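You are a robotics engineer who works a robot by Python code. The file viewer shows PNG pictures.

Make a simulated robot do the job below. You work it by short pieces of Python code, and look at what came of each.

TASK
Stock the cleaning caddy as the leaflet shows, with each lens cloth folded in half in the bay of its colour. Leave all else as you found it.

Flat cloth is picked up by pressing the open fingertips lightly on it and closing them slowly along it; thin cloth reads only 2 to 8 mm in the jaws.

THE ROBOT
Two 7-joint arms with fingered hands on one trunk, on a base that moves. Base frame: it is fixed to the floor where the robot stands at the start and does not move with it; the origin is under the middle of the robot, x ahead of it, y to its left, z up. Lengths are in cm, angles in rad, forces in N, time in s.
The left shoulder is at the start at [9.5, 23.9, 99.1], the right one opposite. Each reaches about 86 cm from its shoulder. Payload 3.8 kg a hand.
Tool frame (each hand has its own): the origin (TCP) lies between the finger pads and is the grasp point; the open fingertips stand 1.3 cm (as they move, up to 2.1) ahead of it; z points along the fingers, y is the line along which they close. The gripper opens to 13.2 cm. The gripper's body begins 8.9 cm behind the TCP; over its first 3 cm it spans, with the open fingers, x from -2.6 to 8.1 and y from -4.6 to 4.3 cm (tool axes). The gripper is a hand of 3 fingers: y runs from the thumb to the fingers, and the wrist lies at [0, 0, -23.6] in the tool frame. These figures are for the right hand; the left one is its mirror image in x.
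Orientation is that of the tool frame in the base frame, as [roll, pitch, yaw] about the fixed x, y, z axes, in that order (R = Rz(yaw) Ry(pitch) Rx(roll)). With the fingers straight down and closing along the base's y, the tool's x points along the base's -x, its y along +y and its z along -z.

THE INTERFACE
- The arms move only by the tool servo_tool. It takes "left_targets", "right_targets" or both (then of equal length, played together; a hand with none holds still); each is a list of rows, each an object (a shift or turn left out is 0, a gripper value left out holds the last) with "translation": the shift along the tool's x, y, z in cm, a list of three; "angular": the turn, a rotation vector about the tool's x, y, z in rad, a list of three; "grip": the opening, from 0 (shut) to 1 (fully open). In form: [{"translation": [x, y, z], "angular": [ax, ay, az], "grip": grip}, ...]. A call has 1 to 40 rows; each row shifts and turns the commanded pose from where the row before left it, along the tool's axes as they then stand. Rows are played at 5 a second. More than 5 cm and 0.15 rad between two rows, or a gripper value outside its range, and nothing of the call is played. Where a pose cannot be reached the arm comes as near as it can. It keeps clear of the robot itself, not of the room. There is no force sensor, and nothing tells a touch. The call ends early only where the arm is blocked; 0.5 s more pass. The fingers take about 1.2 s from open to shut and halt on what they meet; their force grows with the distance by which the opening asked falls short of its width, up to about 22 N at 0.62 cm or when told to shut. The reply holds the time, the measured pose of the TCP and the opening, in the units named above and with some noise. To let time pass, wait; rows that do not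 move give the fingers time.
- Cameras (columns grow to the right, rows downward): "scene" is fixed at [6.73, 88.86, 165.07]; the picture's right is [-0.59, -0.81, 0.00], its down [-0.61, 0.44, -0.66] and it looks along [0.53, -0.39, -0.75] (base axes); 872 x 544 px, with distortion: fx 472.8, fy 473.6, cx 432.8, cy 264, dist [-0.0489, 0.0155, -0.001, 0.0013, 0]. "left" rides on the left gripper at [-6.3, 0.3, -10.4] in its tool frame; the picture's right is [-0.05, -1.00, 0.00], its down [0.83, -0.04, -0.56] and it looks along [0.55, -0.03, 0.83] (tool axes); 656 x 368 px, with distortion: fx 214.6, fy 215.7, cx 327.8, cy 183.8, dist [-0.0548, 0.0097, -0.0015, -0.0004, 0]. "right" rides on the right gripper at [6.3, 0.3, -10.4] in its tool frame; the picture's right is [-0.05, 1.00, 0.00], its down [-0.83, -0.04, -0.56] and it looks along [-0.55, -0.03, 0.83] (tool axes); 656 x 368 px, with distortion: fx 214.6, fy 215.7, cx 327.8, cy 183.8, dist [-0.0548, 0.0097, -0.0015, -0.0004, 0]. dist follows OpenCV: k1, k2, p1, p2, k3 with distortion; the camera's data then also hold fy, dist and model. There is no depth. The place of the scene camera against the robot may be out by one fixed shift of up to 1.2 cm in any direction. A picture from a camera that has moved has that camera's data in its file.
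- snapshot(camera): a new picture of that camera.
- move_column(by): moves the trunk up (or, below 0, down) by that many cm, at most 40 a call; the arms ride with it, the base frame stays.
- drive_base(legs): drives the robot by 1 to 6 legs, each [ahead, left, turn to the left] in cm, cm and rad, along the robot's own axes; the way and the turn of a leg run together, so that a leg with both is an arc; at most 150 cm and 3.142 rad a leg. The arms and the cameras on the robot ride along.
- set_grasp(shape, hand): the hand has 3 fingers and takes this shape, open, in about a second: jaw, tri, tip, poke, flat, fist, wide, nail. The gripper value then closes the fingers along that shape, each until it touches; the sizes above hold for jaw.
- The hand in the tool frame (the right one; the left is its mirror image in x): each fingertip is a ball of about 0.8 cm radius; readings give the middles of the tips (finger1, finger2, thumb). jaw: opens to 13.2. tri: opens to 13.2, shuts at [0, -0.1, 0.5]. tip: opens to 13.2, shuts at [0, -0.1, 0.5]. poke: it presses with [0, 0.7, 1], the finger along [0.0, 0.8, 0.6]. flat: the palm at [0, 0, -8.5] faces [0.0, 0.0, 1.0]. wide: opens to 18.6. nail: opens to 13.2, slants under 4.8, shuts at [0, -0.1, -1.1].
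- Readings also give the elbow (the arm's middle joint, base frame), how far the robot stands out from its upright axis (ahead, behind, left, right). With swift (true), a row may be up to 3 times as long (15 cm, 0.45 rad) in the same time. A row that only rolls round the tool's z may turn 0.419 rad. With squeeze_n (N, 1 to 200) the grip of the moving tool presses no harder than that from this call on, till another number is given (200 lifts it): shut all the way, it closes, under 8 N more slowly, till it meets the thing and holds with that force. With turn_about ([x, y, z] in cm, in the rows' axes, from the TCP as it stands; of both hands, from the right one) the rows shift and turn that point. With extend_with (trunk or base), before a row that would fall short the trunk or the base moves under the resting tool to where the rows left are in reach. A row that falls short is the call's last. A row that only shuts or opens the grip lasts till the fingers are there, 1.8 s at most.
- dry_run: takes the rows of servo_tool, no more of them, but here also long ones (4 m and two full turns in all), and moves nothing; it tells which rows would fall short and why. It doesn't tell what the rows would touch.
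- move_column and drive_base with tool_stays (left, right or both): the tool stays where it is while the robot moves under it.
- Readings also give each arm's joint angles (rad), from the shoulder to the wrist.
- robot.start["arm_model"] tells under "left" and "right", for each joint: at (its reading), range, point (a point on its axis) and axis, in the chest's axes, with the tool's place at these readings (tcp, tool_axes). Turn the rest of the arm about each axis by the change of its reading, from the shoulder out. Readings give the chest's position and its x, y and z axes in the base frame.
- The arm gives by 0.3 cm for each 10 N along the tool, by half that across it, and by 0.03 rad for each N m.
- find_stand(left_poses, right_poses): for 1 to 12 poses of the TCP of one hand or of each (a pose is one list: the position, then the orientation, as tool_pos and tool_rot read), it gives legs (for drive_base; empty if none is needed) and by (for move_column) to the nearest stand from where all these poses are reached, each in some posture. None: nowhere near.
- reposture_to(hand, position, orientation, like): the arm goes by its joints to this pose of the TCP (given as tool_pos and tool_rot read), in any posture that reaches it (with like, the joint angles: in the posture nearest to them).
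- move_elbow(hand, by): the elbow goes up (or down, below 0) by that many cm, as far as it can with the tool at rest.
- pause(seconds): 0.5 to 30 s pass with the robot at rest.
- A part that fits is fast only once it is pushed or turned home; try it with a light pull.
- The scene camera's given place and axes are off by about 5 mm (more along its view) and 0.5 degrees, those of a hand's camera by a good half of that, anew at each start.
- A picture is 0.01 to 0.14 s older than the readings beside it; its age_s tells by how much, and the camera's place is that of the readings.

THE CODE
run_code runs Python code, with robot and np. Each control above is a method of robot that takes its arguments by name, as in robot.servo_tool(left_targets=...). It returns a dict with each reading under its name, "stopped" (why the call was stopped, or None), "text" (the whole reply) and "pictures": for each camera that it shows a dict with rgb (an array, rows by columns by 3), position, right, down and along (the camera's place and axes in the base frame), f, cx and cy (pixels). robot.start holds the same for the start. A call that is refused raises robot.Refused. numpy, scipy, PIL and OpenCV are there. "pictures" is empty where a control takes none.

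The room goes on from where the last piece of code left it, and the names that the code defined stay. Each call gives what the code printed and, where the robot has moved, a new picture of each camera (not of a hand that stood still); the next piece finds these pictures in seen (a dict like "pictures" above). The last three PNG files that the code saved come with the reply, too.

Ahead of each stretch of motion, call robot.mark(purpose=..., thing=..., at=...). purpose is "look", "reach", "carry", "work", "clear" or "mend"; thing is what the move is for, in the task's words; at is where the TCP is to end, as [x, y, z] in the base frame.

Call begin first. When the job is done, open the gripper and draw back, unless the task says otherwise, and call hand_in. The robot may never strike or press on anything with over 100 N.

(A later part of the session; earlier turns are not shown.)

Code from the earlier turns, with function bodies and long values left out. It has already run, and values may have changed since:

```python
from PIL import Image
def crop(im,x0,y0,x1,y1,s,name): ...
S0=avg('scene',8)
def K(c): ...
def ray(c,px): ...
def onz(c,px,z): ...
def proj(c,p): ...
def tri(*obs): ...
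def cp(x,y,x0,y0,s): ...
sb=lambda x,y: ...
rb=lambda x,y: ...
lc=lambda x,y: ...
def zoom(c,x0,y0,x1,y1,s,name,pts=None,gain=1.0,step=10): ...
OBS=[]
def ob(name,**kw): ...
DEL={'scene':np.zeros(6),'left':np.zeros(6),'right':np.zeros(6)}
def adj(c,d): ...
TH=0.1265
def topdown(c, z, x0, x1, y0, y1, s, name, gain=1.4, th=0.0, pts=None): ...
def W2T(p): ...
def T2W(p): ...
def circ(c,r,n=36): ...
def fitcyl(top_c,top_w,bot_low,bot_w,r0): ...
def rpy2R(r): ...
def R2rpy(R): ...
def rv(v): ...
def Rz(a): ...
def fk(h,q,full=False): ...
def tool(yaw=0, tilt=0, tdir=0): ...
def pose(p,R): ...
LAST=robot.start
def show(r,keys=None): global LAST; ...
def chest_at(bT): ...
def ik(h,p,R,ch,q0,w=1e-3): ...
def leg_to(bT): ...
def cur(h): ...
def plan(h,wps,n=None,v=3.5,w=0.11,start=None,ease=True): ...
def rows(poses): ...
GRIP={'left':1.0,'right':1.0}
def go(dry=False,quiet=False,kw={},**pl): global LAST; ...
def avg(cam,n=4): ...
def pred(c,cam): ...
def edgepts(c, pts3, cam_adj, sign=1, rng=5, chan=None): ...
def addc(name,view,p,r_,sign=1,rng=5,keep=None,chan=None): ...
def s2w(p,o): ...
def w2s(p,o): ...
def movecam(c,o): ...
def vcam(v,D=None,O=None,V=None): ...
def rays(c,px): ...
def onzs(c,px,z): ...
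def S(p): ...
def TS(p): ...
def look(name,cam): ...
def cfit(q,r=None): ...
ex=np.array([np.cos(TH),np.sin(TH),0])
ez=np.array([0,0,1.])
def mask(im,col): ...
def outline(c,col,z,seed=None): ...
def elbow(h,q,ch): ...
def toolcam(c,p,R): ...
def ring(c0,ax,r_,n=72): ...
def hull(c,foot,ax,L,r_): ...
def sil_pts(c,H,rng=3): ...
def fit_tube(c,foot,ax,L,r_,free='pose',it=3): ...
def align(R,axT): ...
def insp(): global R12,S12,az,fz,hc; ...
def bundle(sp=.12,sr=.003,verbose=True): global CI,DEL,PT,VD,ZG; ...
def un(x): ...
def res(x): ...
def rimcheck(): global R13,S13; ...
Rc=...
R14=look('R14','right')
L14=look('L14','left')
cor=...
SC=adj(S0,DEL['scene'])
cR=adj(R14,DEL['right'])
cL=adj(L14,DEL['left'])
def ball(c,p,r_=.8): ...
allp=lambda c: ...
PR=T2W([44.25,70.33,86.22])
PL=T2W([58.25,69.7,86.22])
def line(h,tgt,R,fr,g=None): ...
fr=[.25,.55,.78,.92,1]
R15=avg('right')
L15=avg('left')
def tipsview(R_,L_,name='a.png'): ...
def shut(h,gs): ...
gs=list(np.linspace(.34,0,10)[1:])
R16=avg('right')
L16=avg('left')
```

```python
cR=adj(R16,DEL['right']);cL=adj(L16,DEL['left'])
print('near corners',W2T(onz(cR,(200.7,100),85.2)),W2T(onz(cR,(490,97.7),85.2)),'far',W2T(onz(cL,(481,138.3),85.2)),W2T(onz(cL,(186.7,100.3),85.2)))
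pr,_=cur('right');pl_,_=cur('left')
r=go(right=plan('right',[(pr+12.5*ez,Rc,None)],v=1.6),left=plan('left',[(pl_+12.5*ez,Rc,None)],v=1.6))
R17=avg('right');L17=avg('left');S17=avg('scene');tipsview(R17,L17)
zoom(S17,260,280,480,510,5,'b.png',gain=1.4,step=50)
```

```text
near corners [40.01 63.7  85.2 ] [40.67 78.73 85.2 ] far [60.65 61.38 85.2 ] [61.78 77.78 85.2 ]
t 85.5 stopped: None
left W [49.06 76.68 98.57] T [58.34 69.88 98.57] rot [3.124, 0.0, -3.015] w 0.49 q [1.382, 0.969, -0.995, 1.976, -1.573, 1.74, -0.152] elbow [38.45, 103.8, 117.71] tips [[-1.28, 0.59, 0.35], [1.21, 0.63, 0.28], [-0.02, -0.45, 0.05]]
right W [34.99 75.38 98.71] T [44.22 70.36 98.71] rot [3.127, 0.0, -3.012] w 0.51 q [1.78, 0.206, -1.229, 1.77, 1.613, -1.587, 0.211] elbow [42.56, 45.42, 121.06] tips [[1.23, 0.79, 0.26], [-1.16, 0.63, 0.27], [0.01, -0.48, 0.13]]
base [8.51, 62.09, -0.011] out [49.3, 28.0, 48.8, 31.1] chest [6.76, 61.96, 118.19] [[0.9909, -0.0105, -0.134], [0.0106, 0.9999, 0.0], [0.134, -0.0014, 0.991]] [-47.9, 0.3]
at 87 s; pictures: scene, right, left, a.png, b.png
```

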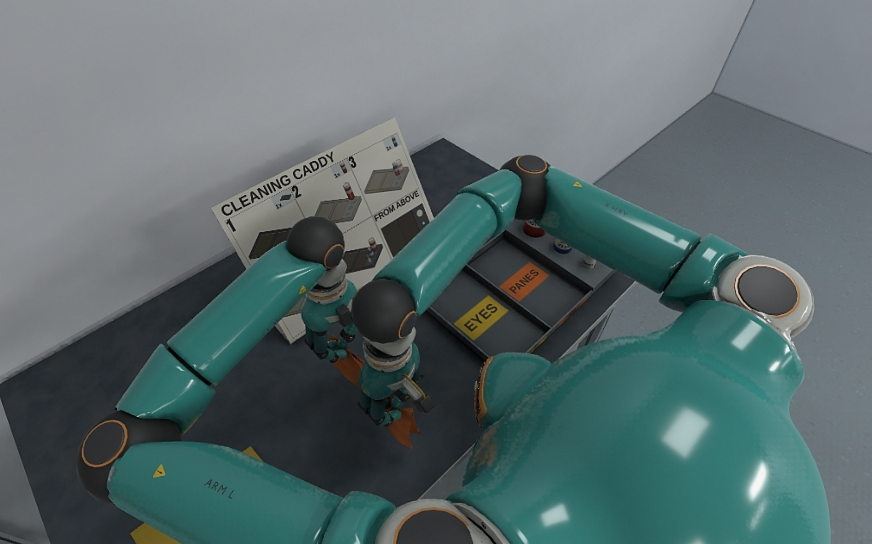

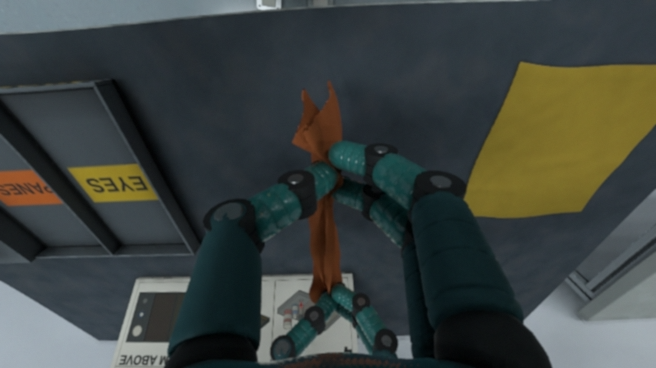

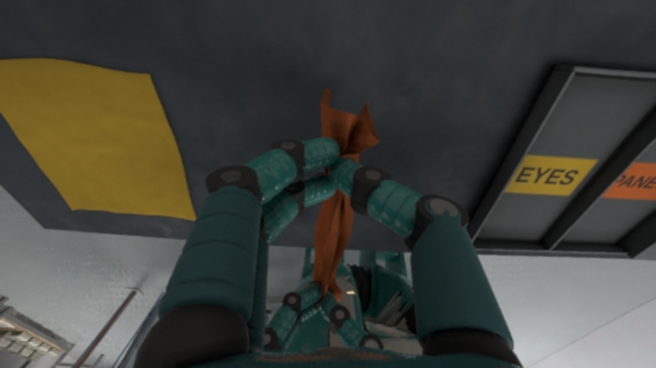

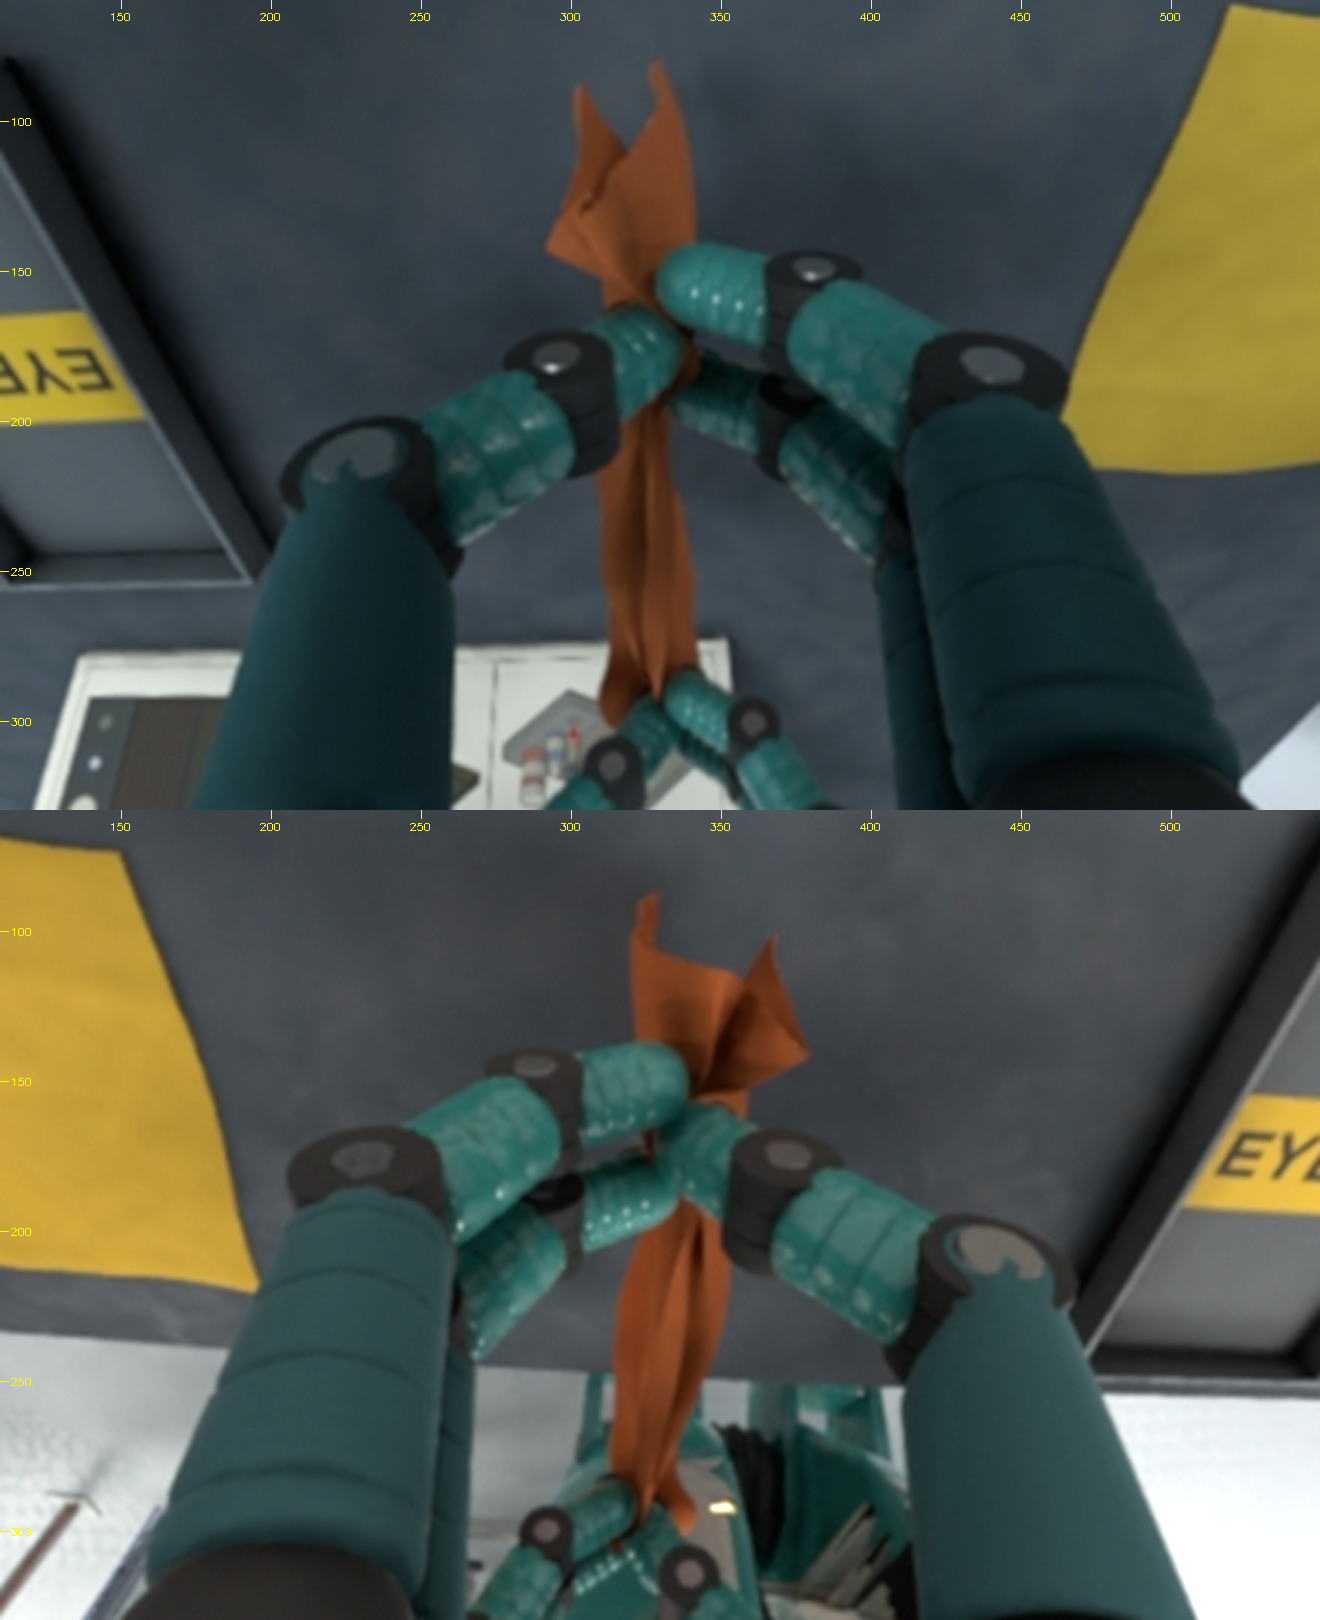

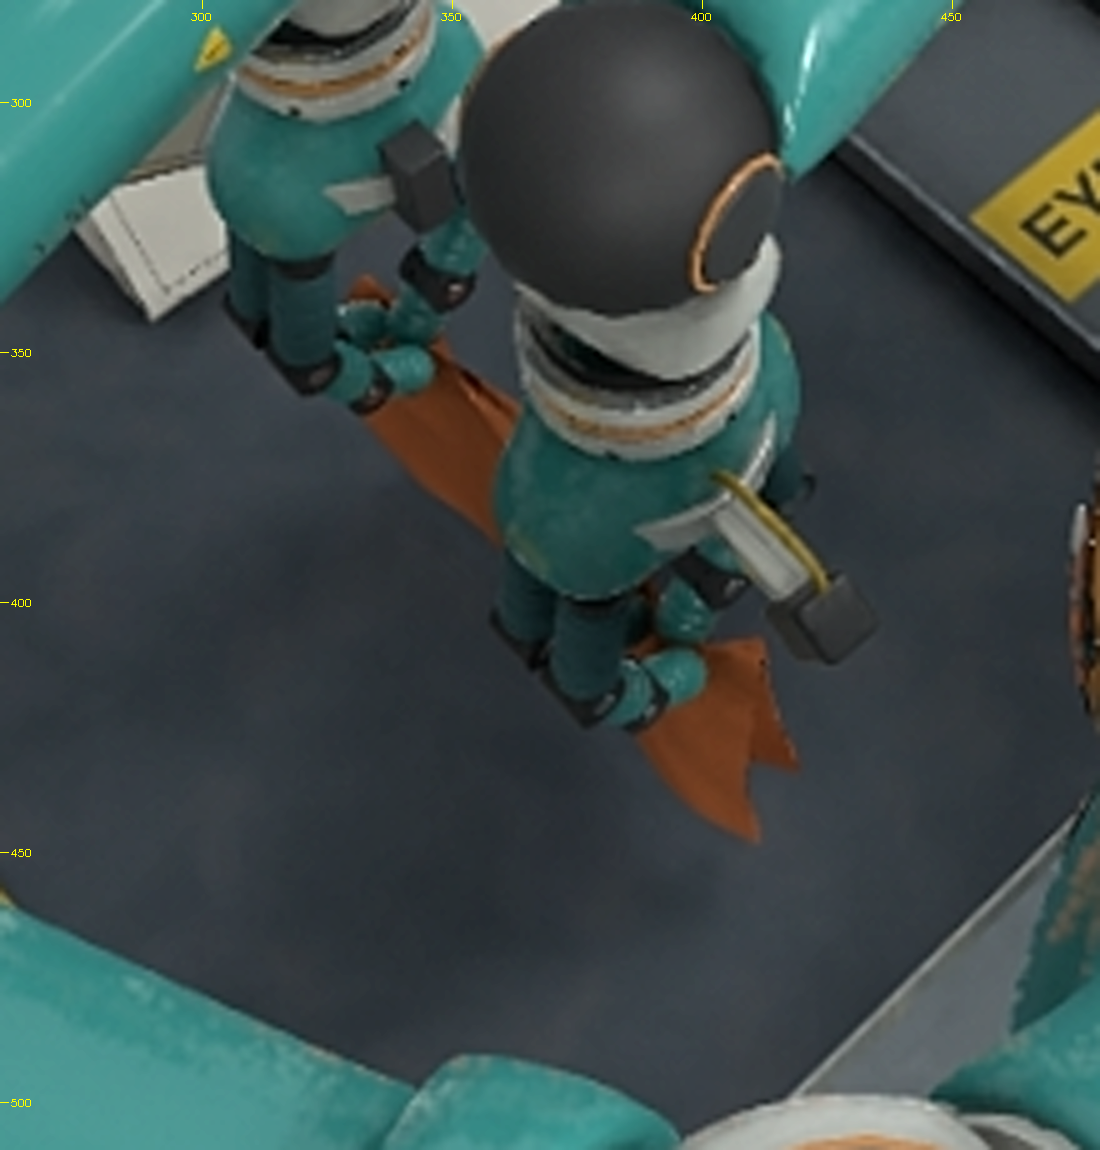

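```python
cR=adj(R17,DEL['right'])
for a,b in(((411.6,448),(328.5,80)),((419.5,433.6),(303,88))):
    p,e=tri((SC,a),(cR,b)); print(W2T(p),e)
robot.mark(purpose='carry',thing='orange lens cloth',at=T2W([45.1,30.5,87.2]).tolist())
x,y,a=LAST['robot x, y, heading']; bT=W2T([x,y,0]); lg=leg_to((bT[0],bT[1]-27,a-TH)); print(bT,lg)
r=robot.drive_base(legs=[lg]); show(r)
```

```text
[40.76 70.32 88.98] [0.03, 0.03]
[40.98 68.28 91.03] [0.01, 0.01]
[16.28 60.52  0.  ] [3.7008128113304095, -26.745167498736887, -1.0408340855860843e-17]
t 90.2 stopped: None
left W [52.41 50.   98.62] T [58.3  42.99 98.62] rot [3.124, 0.0, -3.015] w 0.42 q [1.384, 0.967, -0.995, 1.974, -1.573, 1.742, -0.154] elbow [41.67, 76.89, 117.74] tips [[-1.28, 0.59, 0.35], [1.21, 0.63, 0.28], [-0.02, -0.45, 0.05]]
right W [38.42 48.56 98.77] T [44.24 43.32 98.77] rot [3.127, 0.0, -3.01] w 0.51 q [1.78, 0.206, -1.229, 1.77, 1.613, -1.587, 0.211] elbow [45.62, 19.24, 121.41] tips [[1.26, 0.57, 0.27], [-1.16, 0.63, 0.27], [0.01, -0.48, 0.13]]
base [11.94, 35.24, -0.011] out [49.3, 28.0, 48.7, 31.1] chest [10.22, 35.31, 118.19] [[0.991, -0.009, -0.1338], [0.0092, 1.0, 0.0003], [0.1338, -0.0015, 0.991]] [-47.9, 0.2]
at 90 s; pictures: scene, right, left
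```

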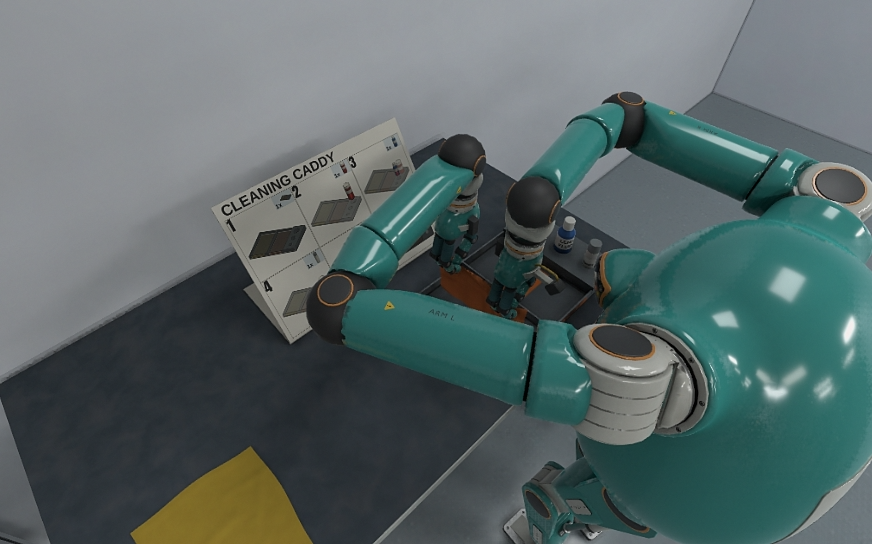

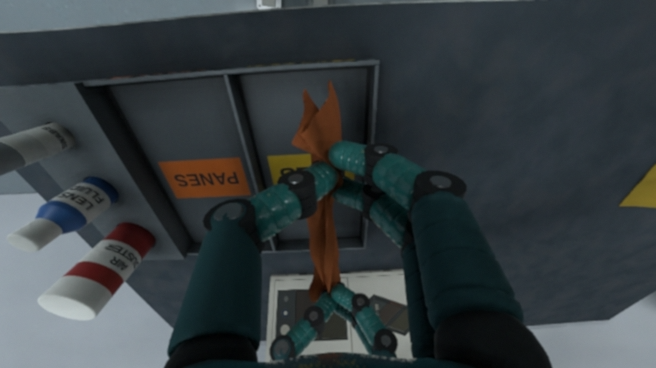

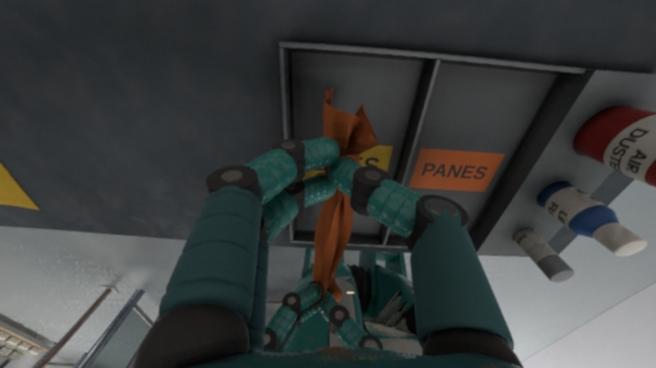

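```python
c=adj(seen['right'],DEL['right']); 
def onx(c,px,x):
    o,d=ray(c,px);o=W2T(o);d=W2T(d);return o+d*(x-o[0])/d[0]
print('left thumb knuckle',onx(c,(280,348),57.3)-W2T(cur('left')[0]),'left finger knuckle',onx(c,(384,343),56)-W2T(cur('left')[0]))
def lean(a,base=None): return rv(-a*ex)@(Rc if base is None else base)   # wrist toward +y
print('wrist',W2T(lean(.3)@[0,0,-23.6]))
XR,XL=45.1,59.15
def both(wps,dy=(.15,-.15),**k):
    a=plan('right',[(T2W([XR,y+dy[0],z]),lean(l),g) for y,z,l,g in wps],**k); k=dict(k);k['n']=len(a)-1
    b=plan('left',[(T2W([XL,y+dy[1],z]),lean(l),g) for y,z,l,g in wps],**k); return dict(right=a,left=b)
pp=both([(31,98.5,.14,None),(25,97.3,.28,None),(23.0,95.8,.33,None)],v=2.0)
go(dry=True,**pp); r=go(**pp)
R18=avg('right',2);L18=avg('left',2);tipsview(R18,L18)
```

```text
left thumb knuckle [-1.   -4.26  4.07] left finger knuckle [-2.3   3.54  4.43]
wrist [-0.    6.61 22.65]
every row is in reach
left fingertips at the last pose, as now bent (base frame): [[57.0, 30.8, 95.4], [54.6, 30.5, 95.4], [55.9, 29.7, 95.9]]
right fingertips at the last pose, as now bent (base frame): [[40.6, 29.1, 95.3], [43.0, 29.4, 95.3], [41.9, 28.3, 95.8]]
t 96.4 stopped: None
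left W [55.68 30.29 95.71] T [59.06 23.02 95.71] rot [-2.823, 0.0, -3.018] w 0.42 q [1.395, 0.557, -1.019, 1.686, -1.737, 1.449, -0.091] elbow [45.78, 65.5, 113.19] tips [[-1.28, 0.59, 0.35], [1.21, 0.63, 0.28], [-0.02, -0.45, 0.05]]
right W [41.87 28.78 95.68] T [45.17 23.27 95.68] rot [-2.826, -0.001, -3.013] w 0.5 q [1.733, 0.59, -1.419, 2.094, 1.648, -1.719, 0.148] elbow [46.3, 6.95, 122.99] tips [[1.26, 0.57, 0.27], [-1.16, 0.63, 0.27], [0.01, -0.48, 0.13]]
base [11.95, 35.23, -0.011] out [52.2, 28.0, 36.9, 34.5] chest [10.18, 35.33, 118.22] [[0.9912, -0.0091, -0.1318], [0.0091, 1.0, 0.0], [0.1318, -0.0012, 0.9913]] [-47.9, 0.2]
at 97 s; pictures: scene, right, left, a.png
```

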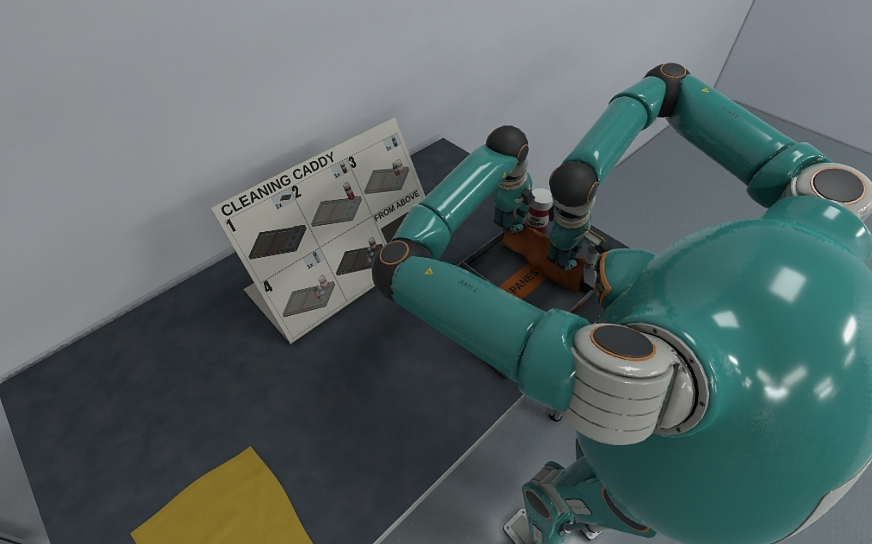

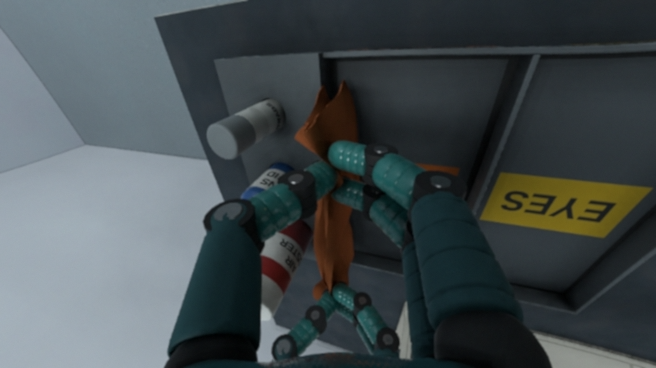

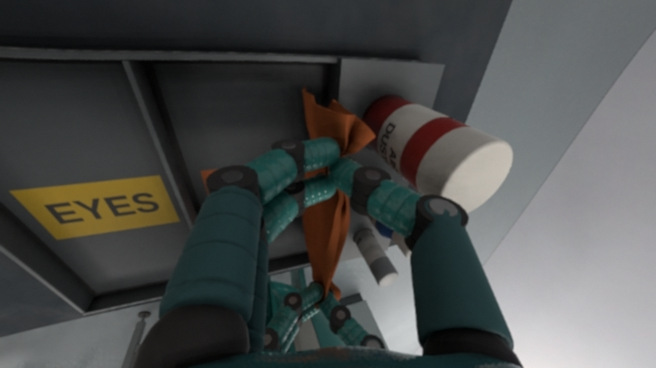

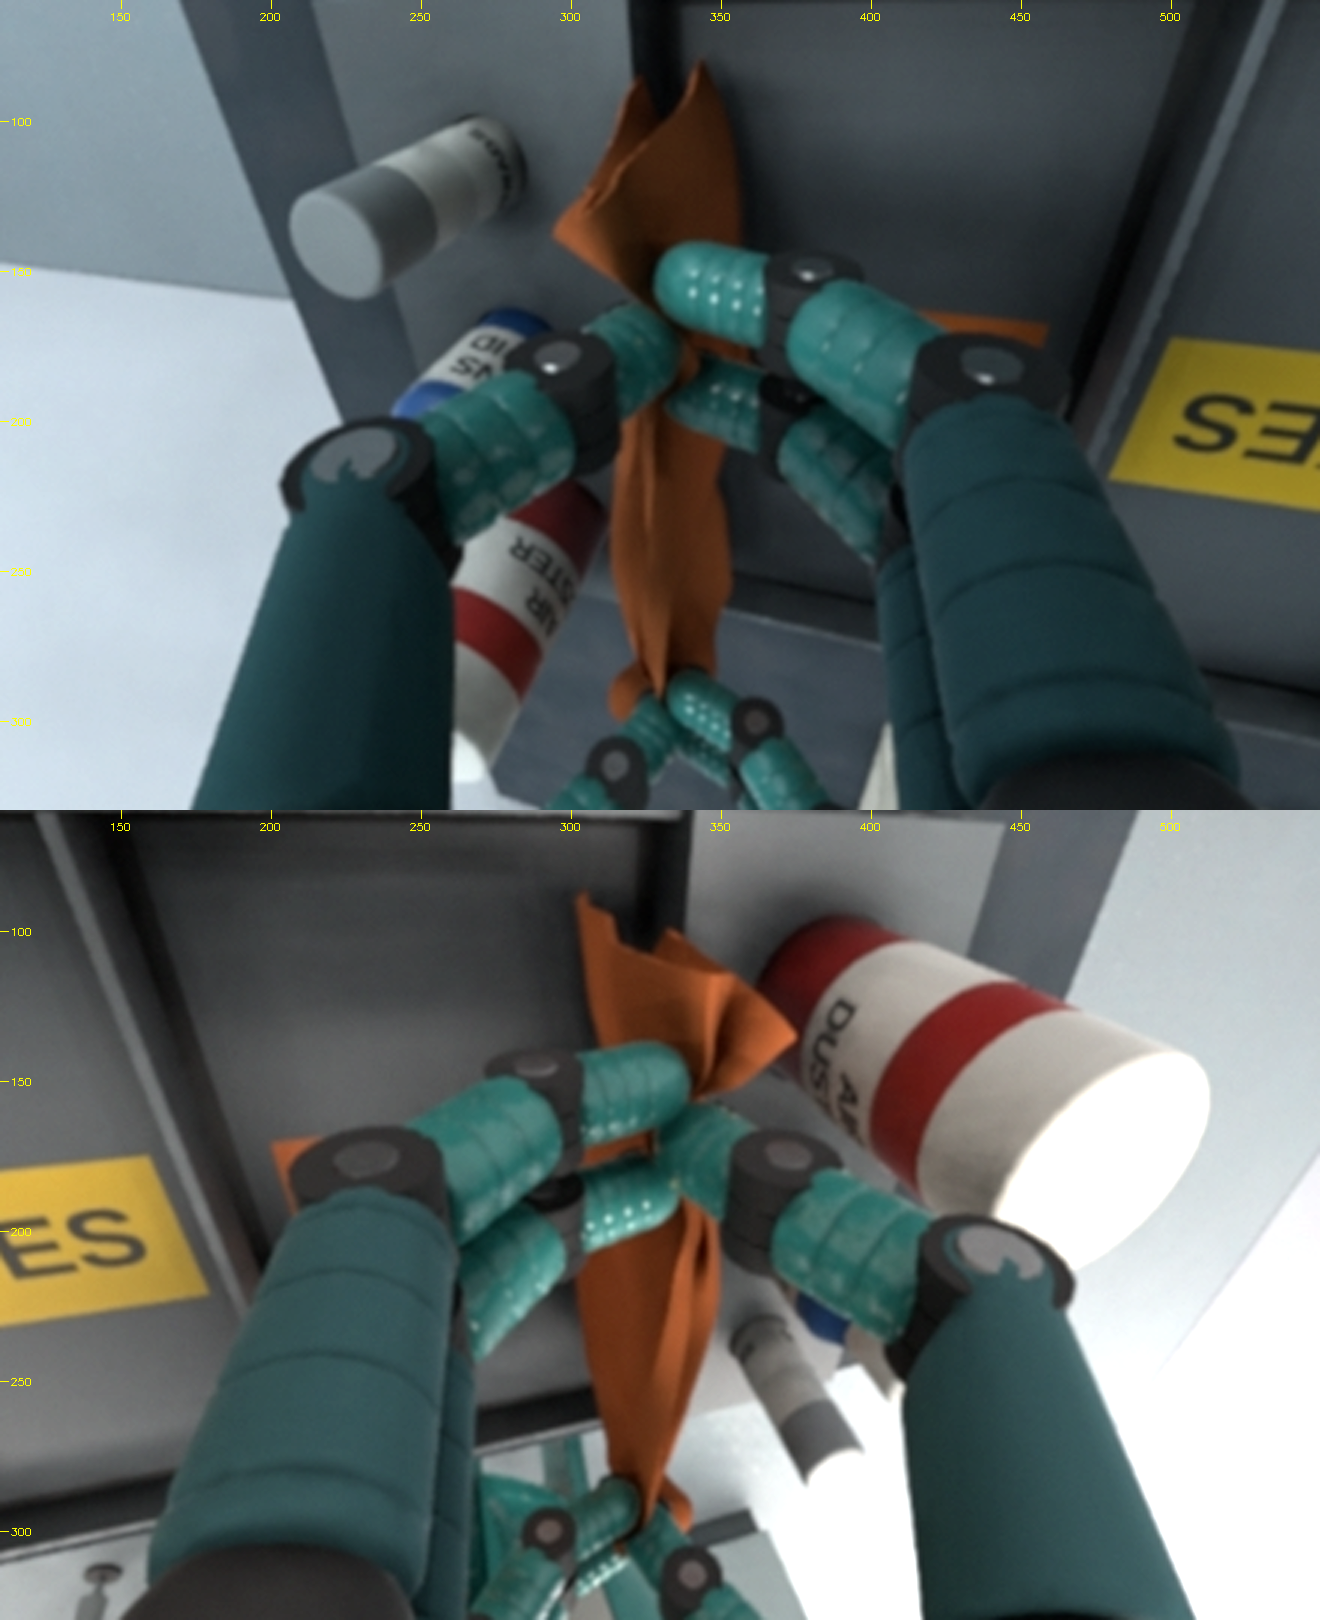

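```python
robot.mark(purpose='work',thing='orange lens cloth',at=T2W([XR,30.4,87.4]).tolist())
pp=both([(24.2,94.3,.3,None),(27.2,91.0,.17,None),(30.2,87.5,0.02,None)],n=12)
go(dry=True,**pp); r=go(**pp)
R19=avg('right',2);L19=avg('left',2);tipsview(R19,L19)
```

```text
every row is in reach
left fingertips at the last pose, as now bent (base frame): [[56.1, 38.0, 87.3], [53.7, 37.6, 87.3], [55.1, 36.7, 87.5]]
right fingertips at the last pose, as now bent (base frame): [[39.6, 36.2, 87.2], [42.0, 36.5, 87.2], [41.0, 35.3, 87.4]]
t 100.0 stopped: None
left W [55.02 37.35 87.64] T [59.29 30.11 87.64] rot [-3.137, -0.003, -3.009] w 0.42 q [1.374, 0.557, -1.197, 1.639, -1.799, 1.576, -0.103] elbow [45.61, 65.78, 111.79] tips [[-1.28, 0.59, 0.35], [1.21, 0.63, 0.28], [-0.02, -0.45, 0.05]]
right W [40.94 35.74 87.54] T [45.12 30.29 87.54] rot [-3.141, 0.007, -3.018] w 0.5 q [1.543, 0.532, -1.459, 2.066, 1.382, -1.426, 0.157] elbow [46.05, 6.71, 116.37] tips [[1.26, 0.57, 0.27], [-1.16, 0.63, 0.27], [0.01, -0.48, 0.13]]
base [11.95, 35.23, -0.011] out [52.0, 28.0, 36.6, 34.8] chest [10.19, 35.32, 118.22] [[0.9912, -0.009, -0.1322], [0.0091, 1.0, 0.0001], [0.1322, -0.0013, 0.9912]] [-47.9, 0.2]
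at 100 s; pictures: scene, right, left, a.png
```

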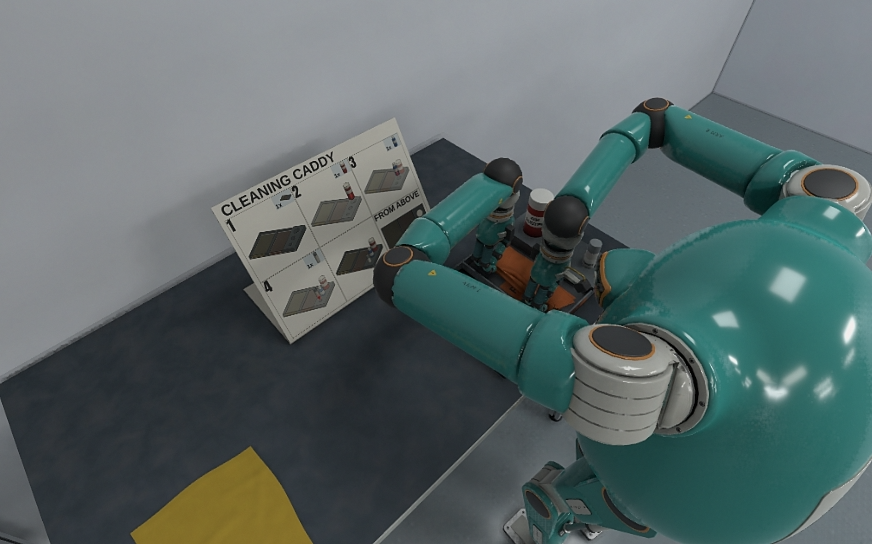

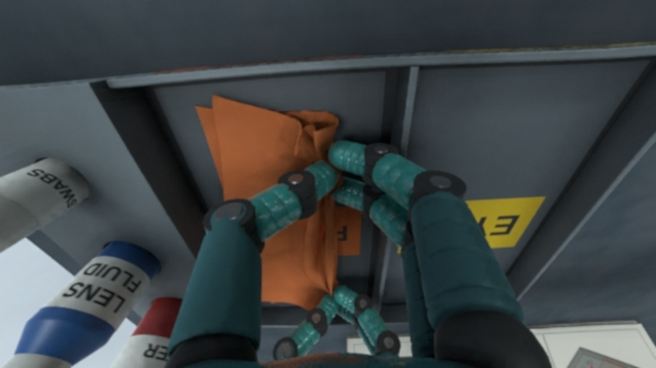

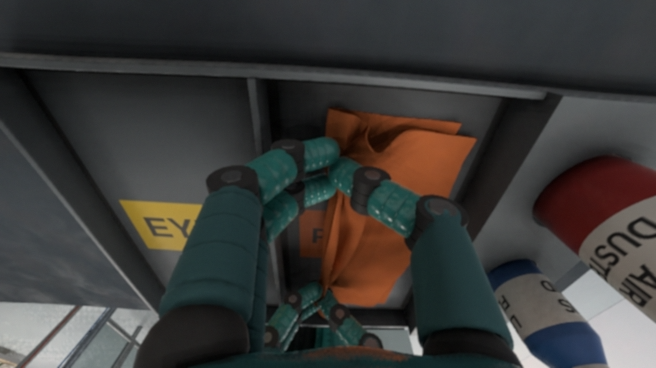

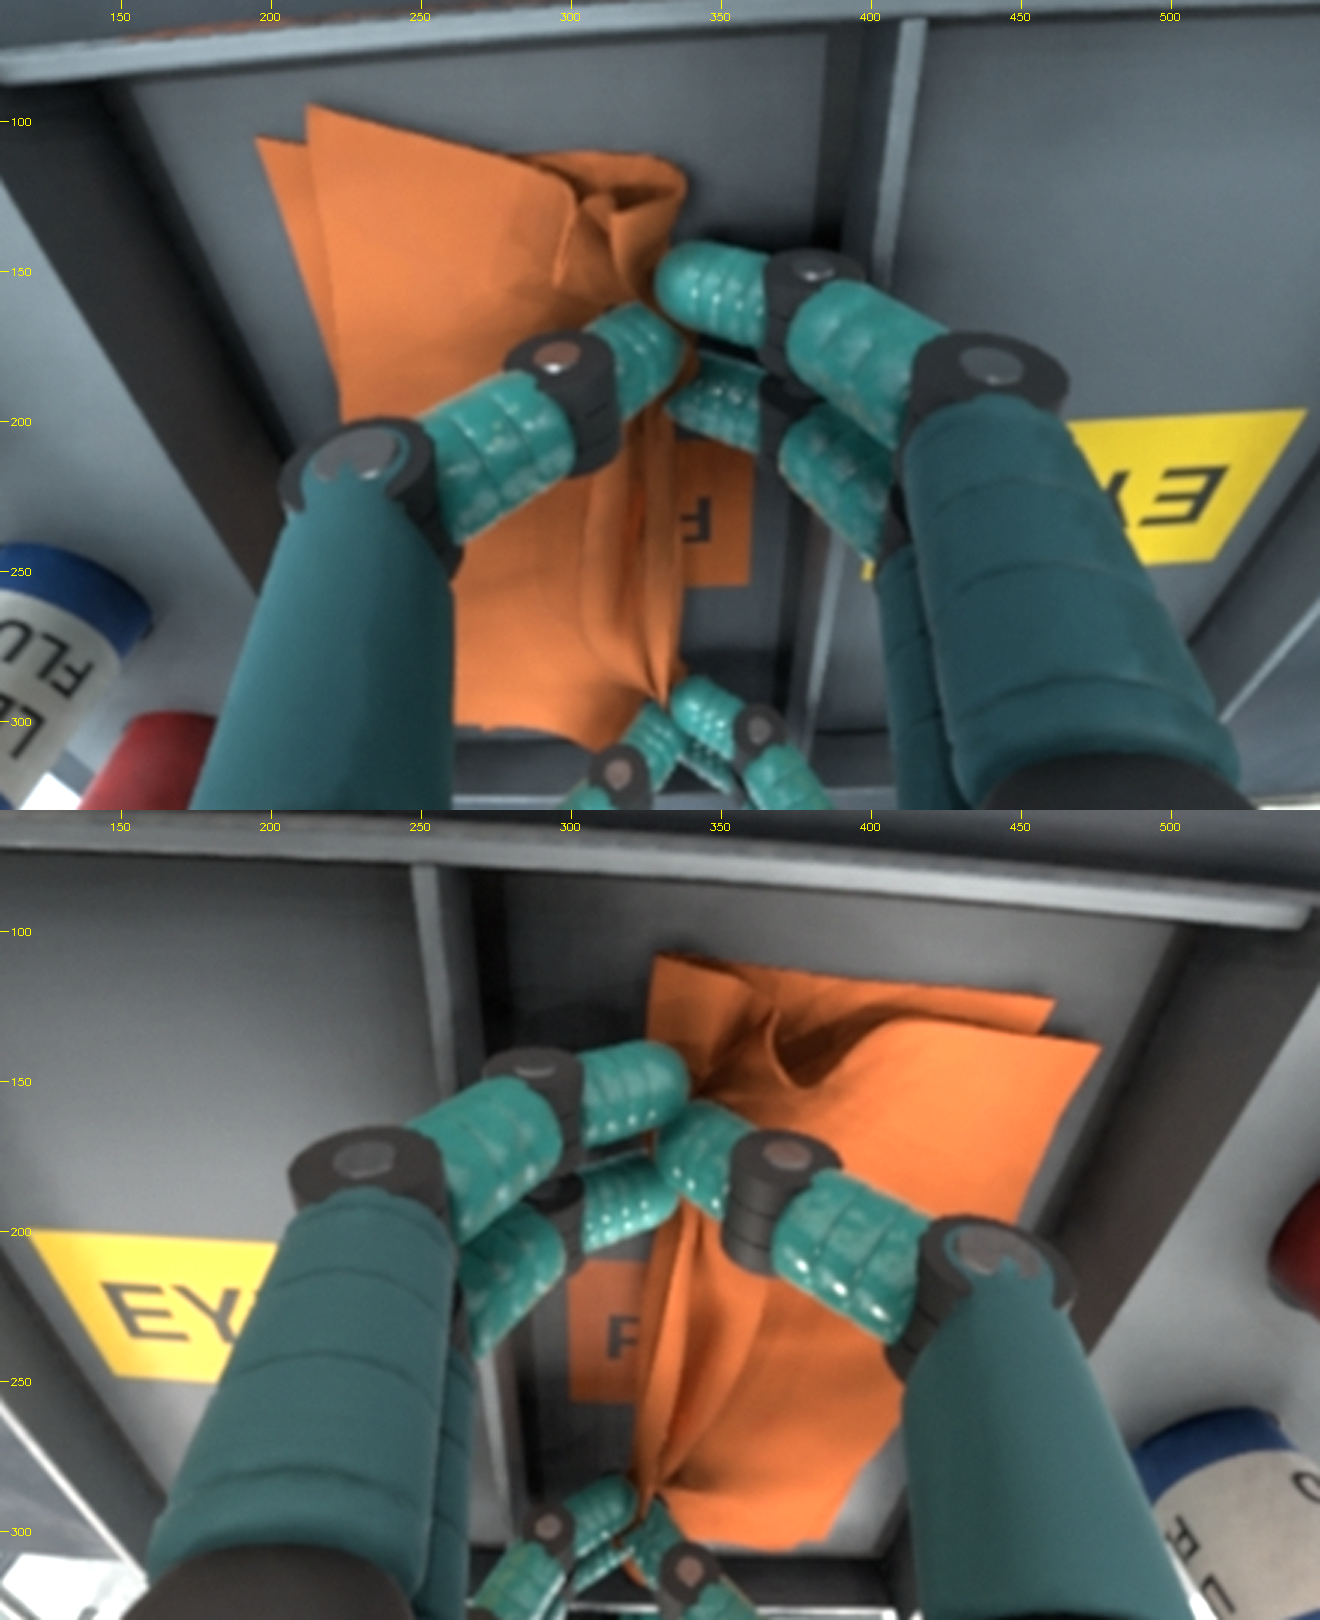

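```python
robot.mark(purpose='clear',thing='orange lens cloth',at=T2W([XR,30.8,92]).tolist())
def seq(wps,dy=(.15,-.15)):
    out={}
    for h,X,d in(('right',XR,dy[0]),('left',XL,dy[1])):
        p0,R0_=cur(h); out[h]=[(p0,R0_,GRIP[h])]+[(T2W([X,y+d,z]),lean(l),g) for y,z,l,g in wps]
    return out
pp=seq([(30.25,87.5,.0,.08),(30.35,87.6,.0,.14),(30.5,87.8,0,.18),(30.6,88.0,0,.18),(30.8,88.6,0,.18),(30.9,89.6,0,.18),(30.9,91,0,.18),(30.9,92,0,.18)])
r=go(**pp)
R20=avg('right',2);L20=avg('left',2);tipsview(R20,L20)
```

```text
t 102.5 stopped: None
left W [54.59 37.75 91.98] T [58.92 30.56 91.98] rot [3.126, 0.001, -3.022] w 2.34 q [1.438, 0.586, -1.157, 1.686, -1.733, 1.651, -0.08] elbow [45.68, 65.9, 114.08] tips [[-1.19, 1.97, 0.48], [1.17, 2.04, 0.48], [0.04, -2.16, 0.45]]
right W [40.92 36.45 92.12] T [45.19 31.   92.12] rot [3.131, -0.008, -3.01] w 2.36 q [1.606, 0.552, -1.374, 2.08, 1.499, -1.47, 0.145] elbow [46.33, 7.02, 118.71] tips [[1.2, 2.03, 0.62], [-1.22, 1.99, 0.49], [0.0, -2.1, 0.49]]
base [11.94, 35.23, -0.011] out [51.6, 28.0, 36.9, 34.4] chest [10.19, 35.33, 118.22] [[0.9912, -0.0091, -0.1322], [0.0091, 1.0, 0.0], [0.1322, -0.0012, 0.9912]] [-47.9, 0.2]
at 103 s; pictures: scene, right, left, a.png
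```

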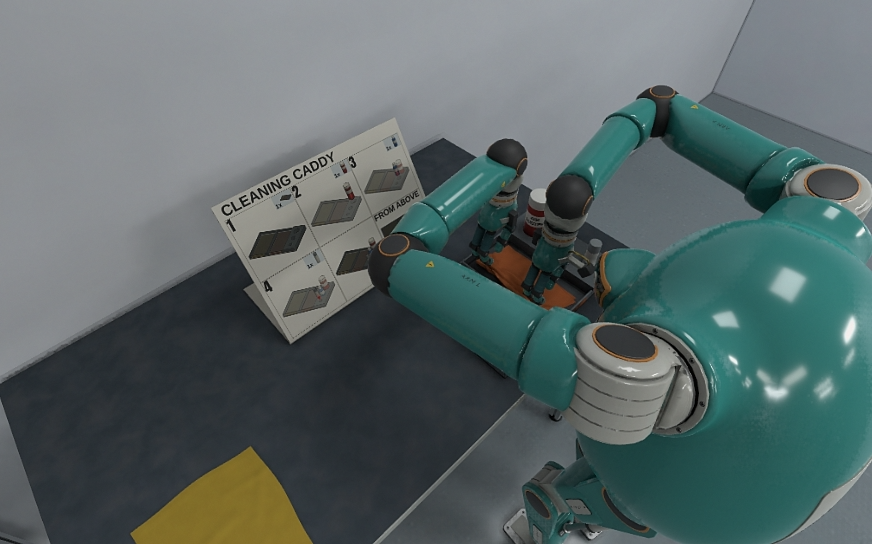

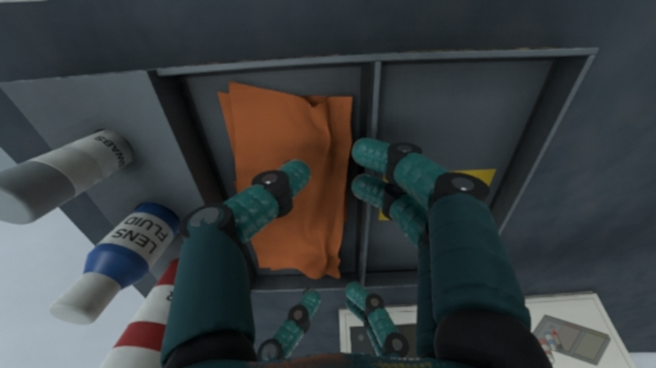

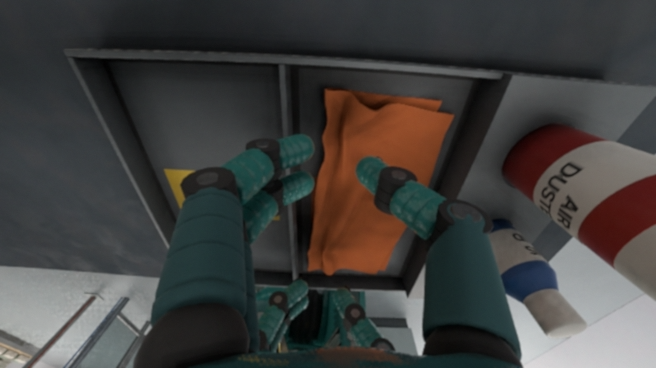

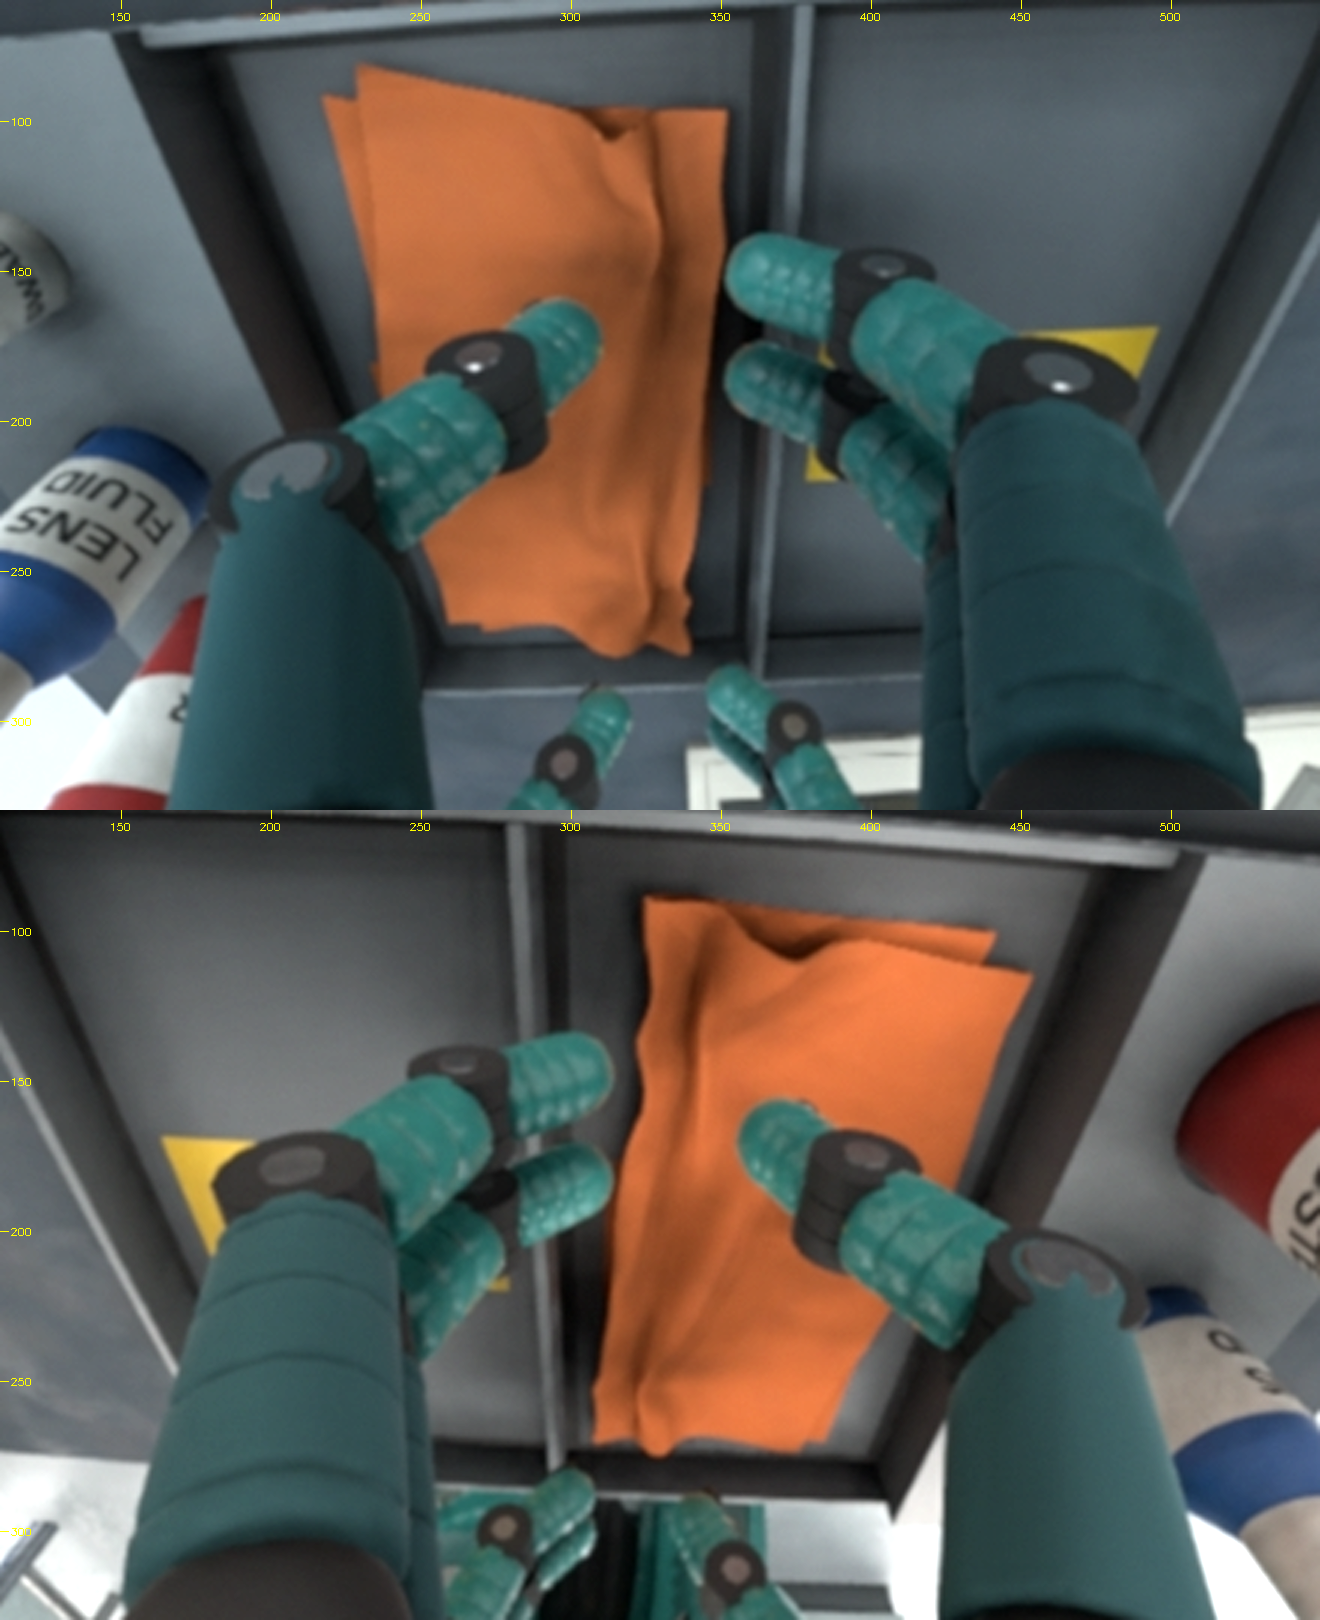

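```python
cR=adj(R20,DEL['right']);cL=adj(L20,DEL['left'])
for n,a,b in(('near top',(228.8,81),(377,273.5)),('near bottom',(217.3,91.3),(385,269.7)),('far top',(258.5,267.5),(454,114)),('near fold',(352,96),(307.5,270)),('far fold',(340,278),(324.7,88.3)),('far hump',(315,278.5),(376,109.5)),('near hump',(314,106.5),(329,274.5))):
    p,e=tri((cR,a),(cL,b)); print(n,W2T(p),e)
print('far bottom',W2T(onz(cL,(442,100),85.75)))
a=topdown(cR,85.9,37,66,12,50,18,None,th=TH);b=topdown(cL,85.9,37,66,12,50,18,None,th=TH,gain=1.6)
Image.fromarray(np.hstack([a,b])).save('a.png')
cY=vcam('L11'); o=outline(cY,'y',85.2)
for x in(41.5,44.25,48,51,55,58.25,60.5):
    s=o[np.abs(o[:,0]-x)<.4]; print(x,s[:,1].min().round(2),s[:,1].max().round(2),((s[:,1].min()+s[:,1].max())/2).round(2))
print('next table',W2T(onz(cY,(160,165),85)),W2T(onz(cY,(60,0),85)),W2T(onz(cY,(0,209),85)))
```

```text
near top [40.63 23.77 85.86] [0.15, 0.15]
near bottom [41.27 22.75 85.72] [0.07, 0.07]
far top [61.29 21.46 86.22] [0.01, 0.01]
near fold [41.98 32.63 86.76] [0.04, 0.04]
far fold [62.63 31.38 87.1 ] [0.06, 0.06]
far hump [61.6  28.15 87.79] [0.35, 0.35]
near hump [42.38 29.99 87.5 ] [0.02, 0.02]
far bottom [62.13 22.47 85.75]
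41.5 90.14 110.68 100.41
44.25 89.93 110.61 100.27
48 89.38 110.59 99.98
51 89.07 110.38 99.73
55 88.98 109.98 99.48
58.25 89.23 109.85 99.54
60.5 89.39 109.95 99.67
next table [ 43.11 139.05  85.  ] [ 69.09 139.88  85.  ] [ 35.13 186.99  85.  ]
at 103 s; pictures: a.png
```

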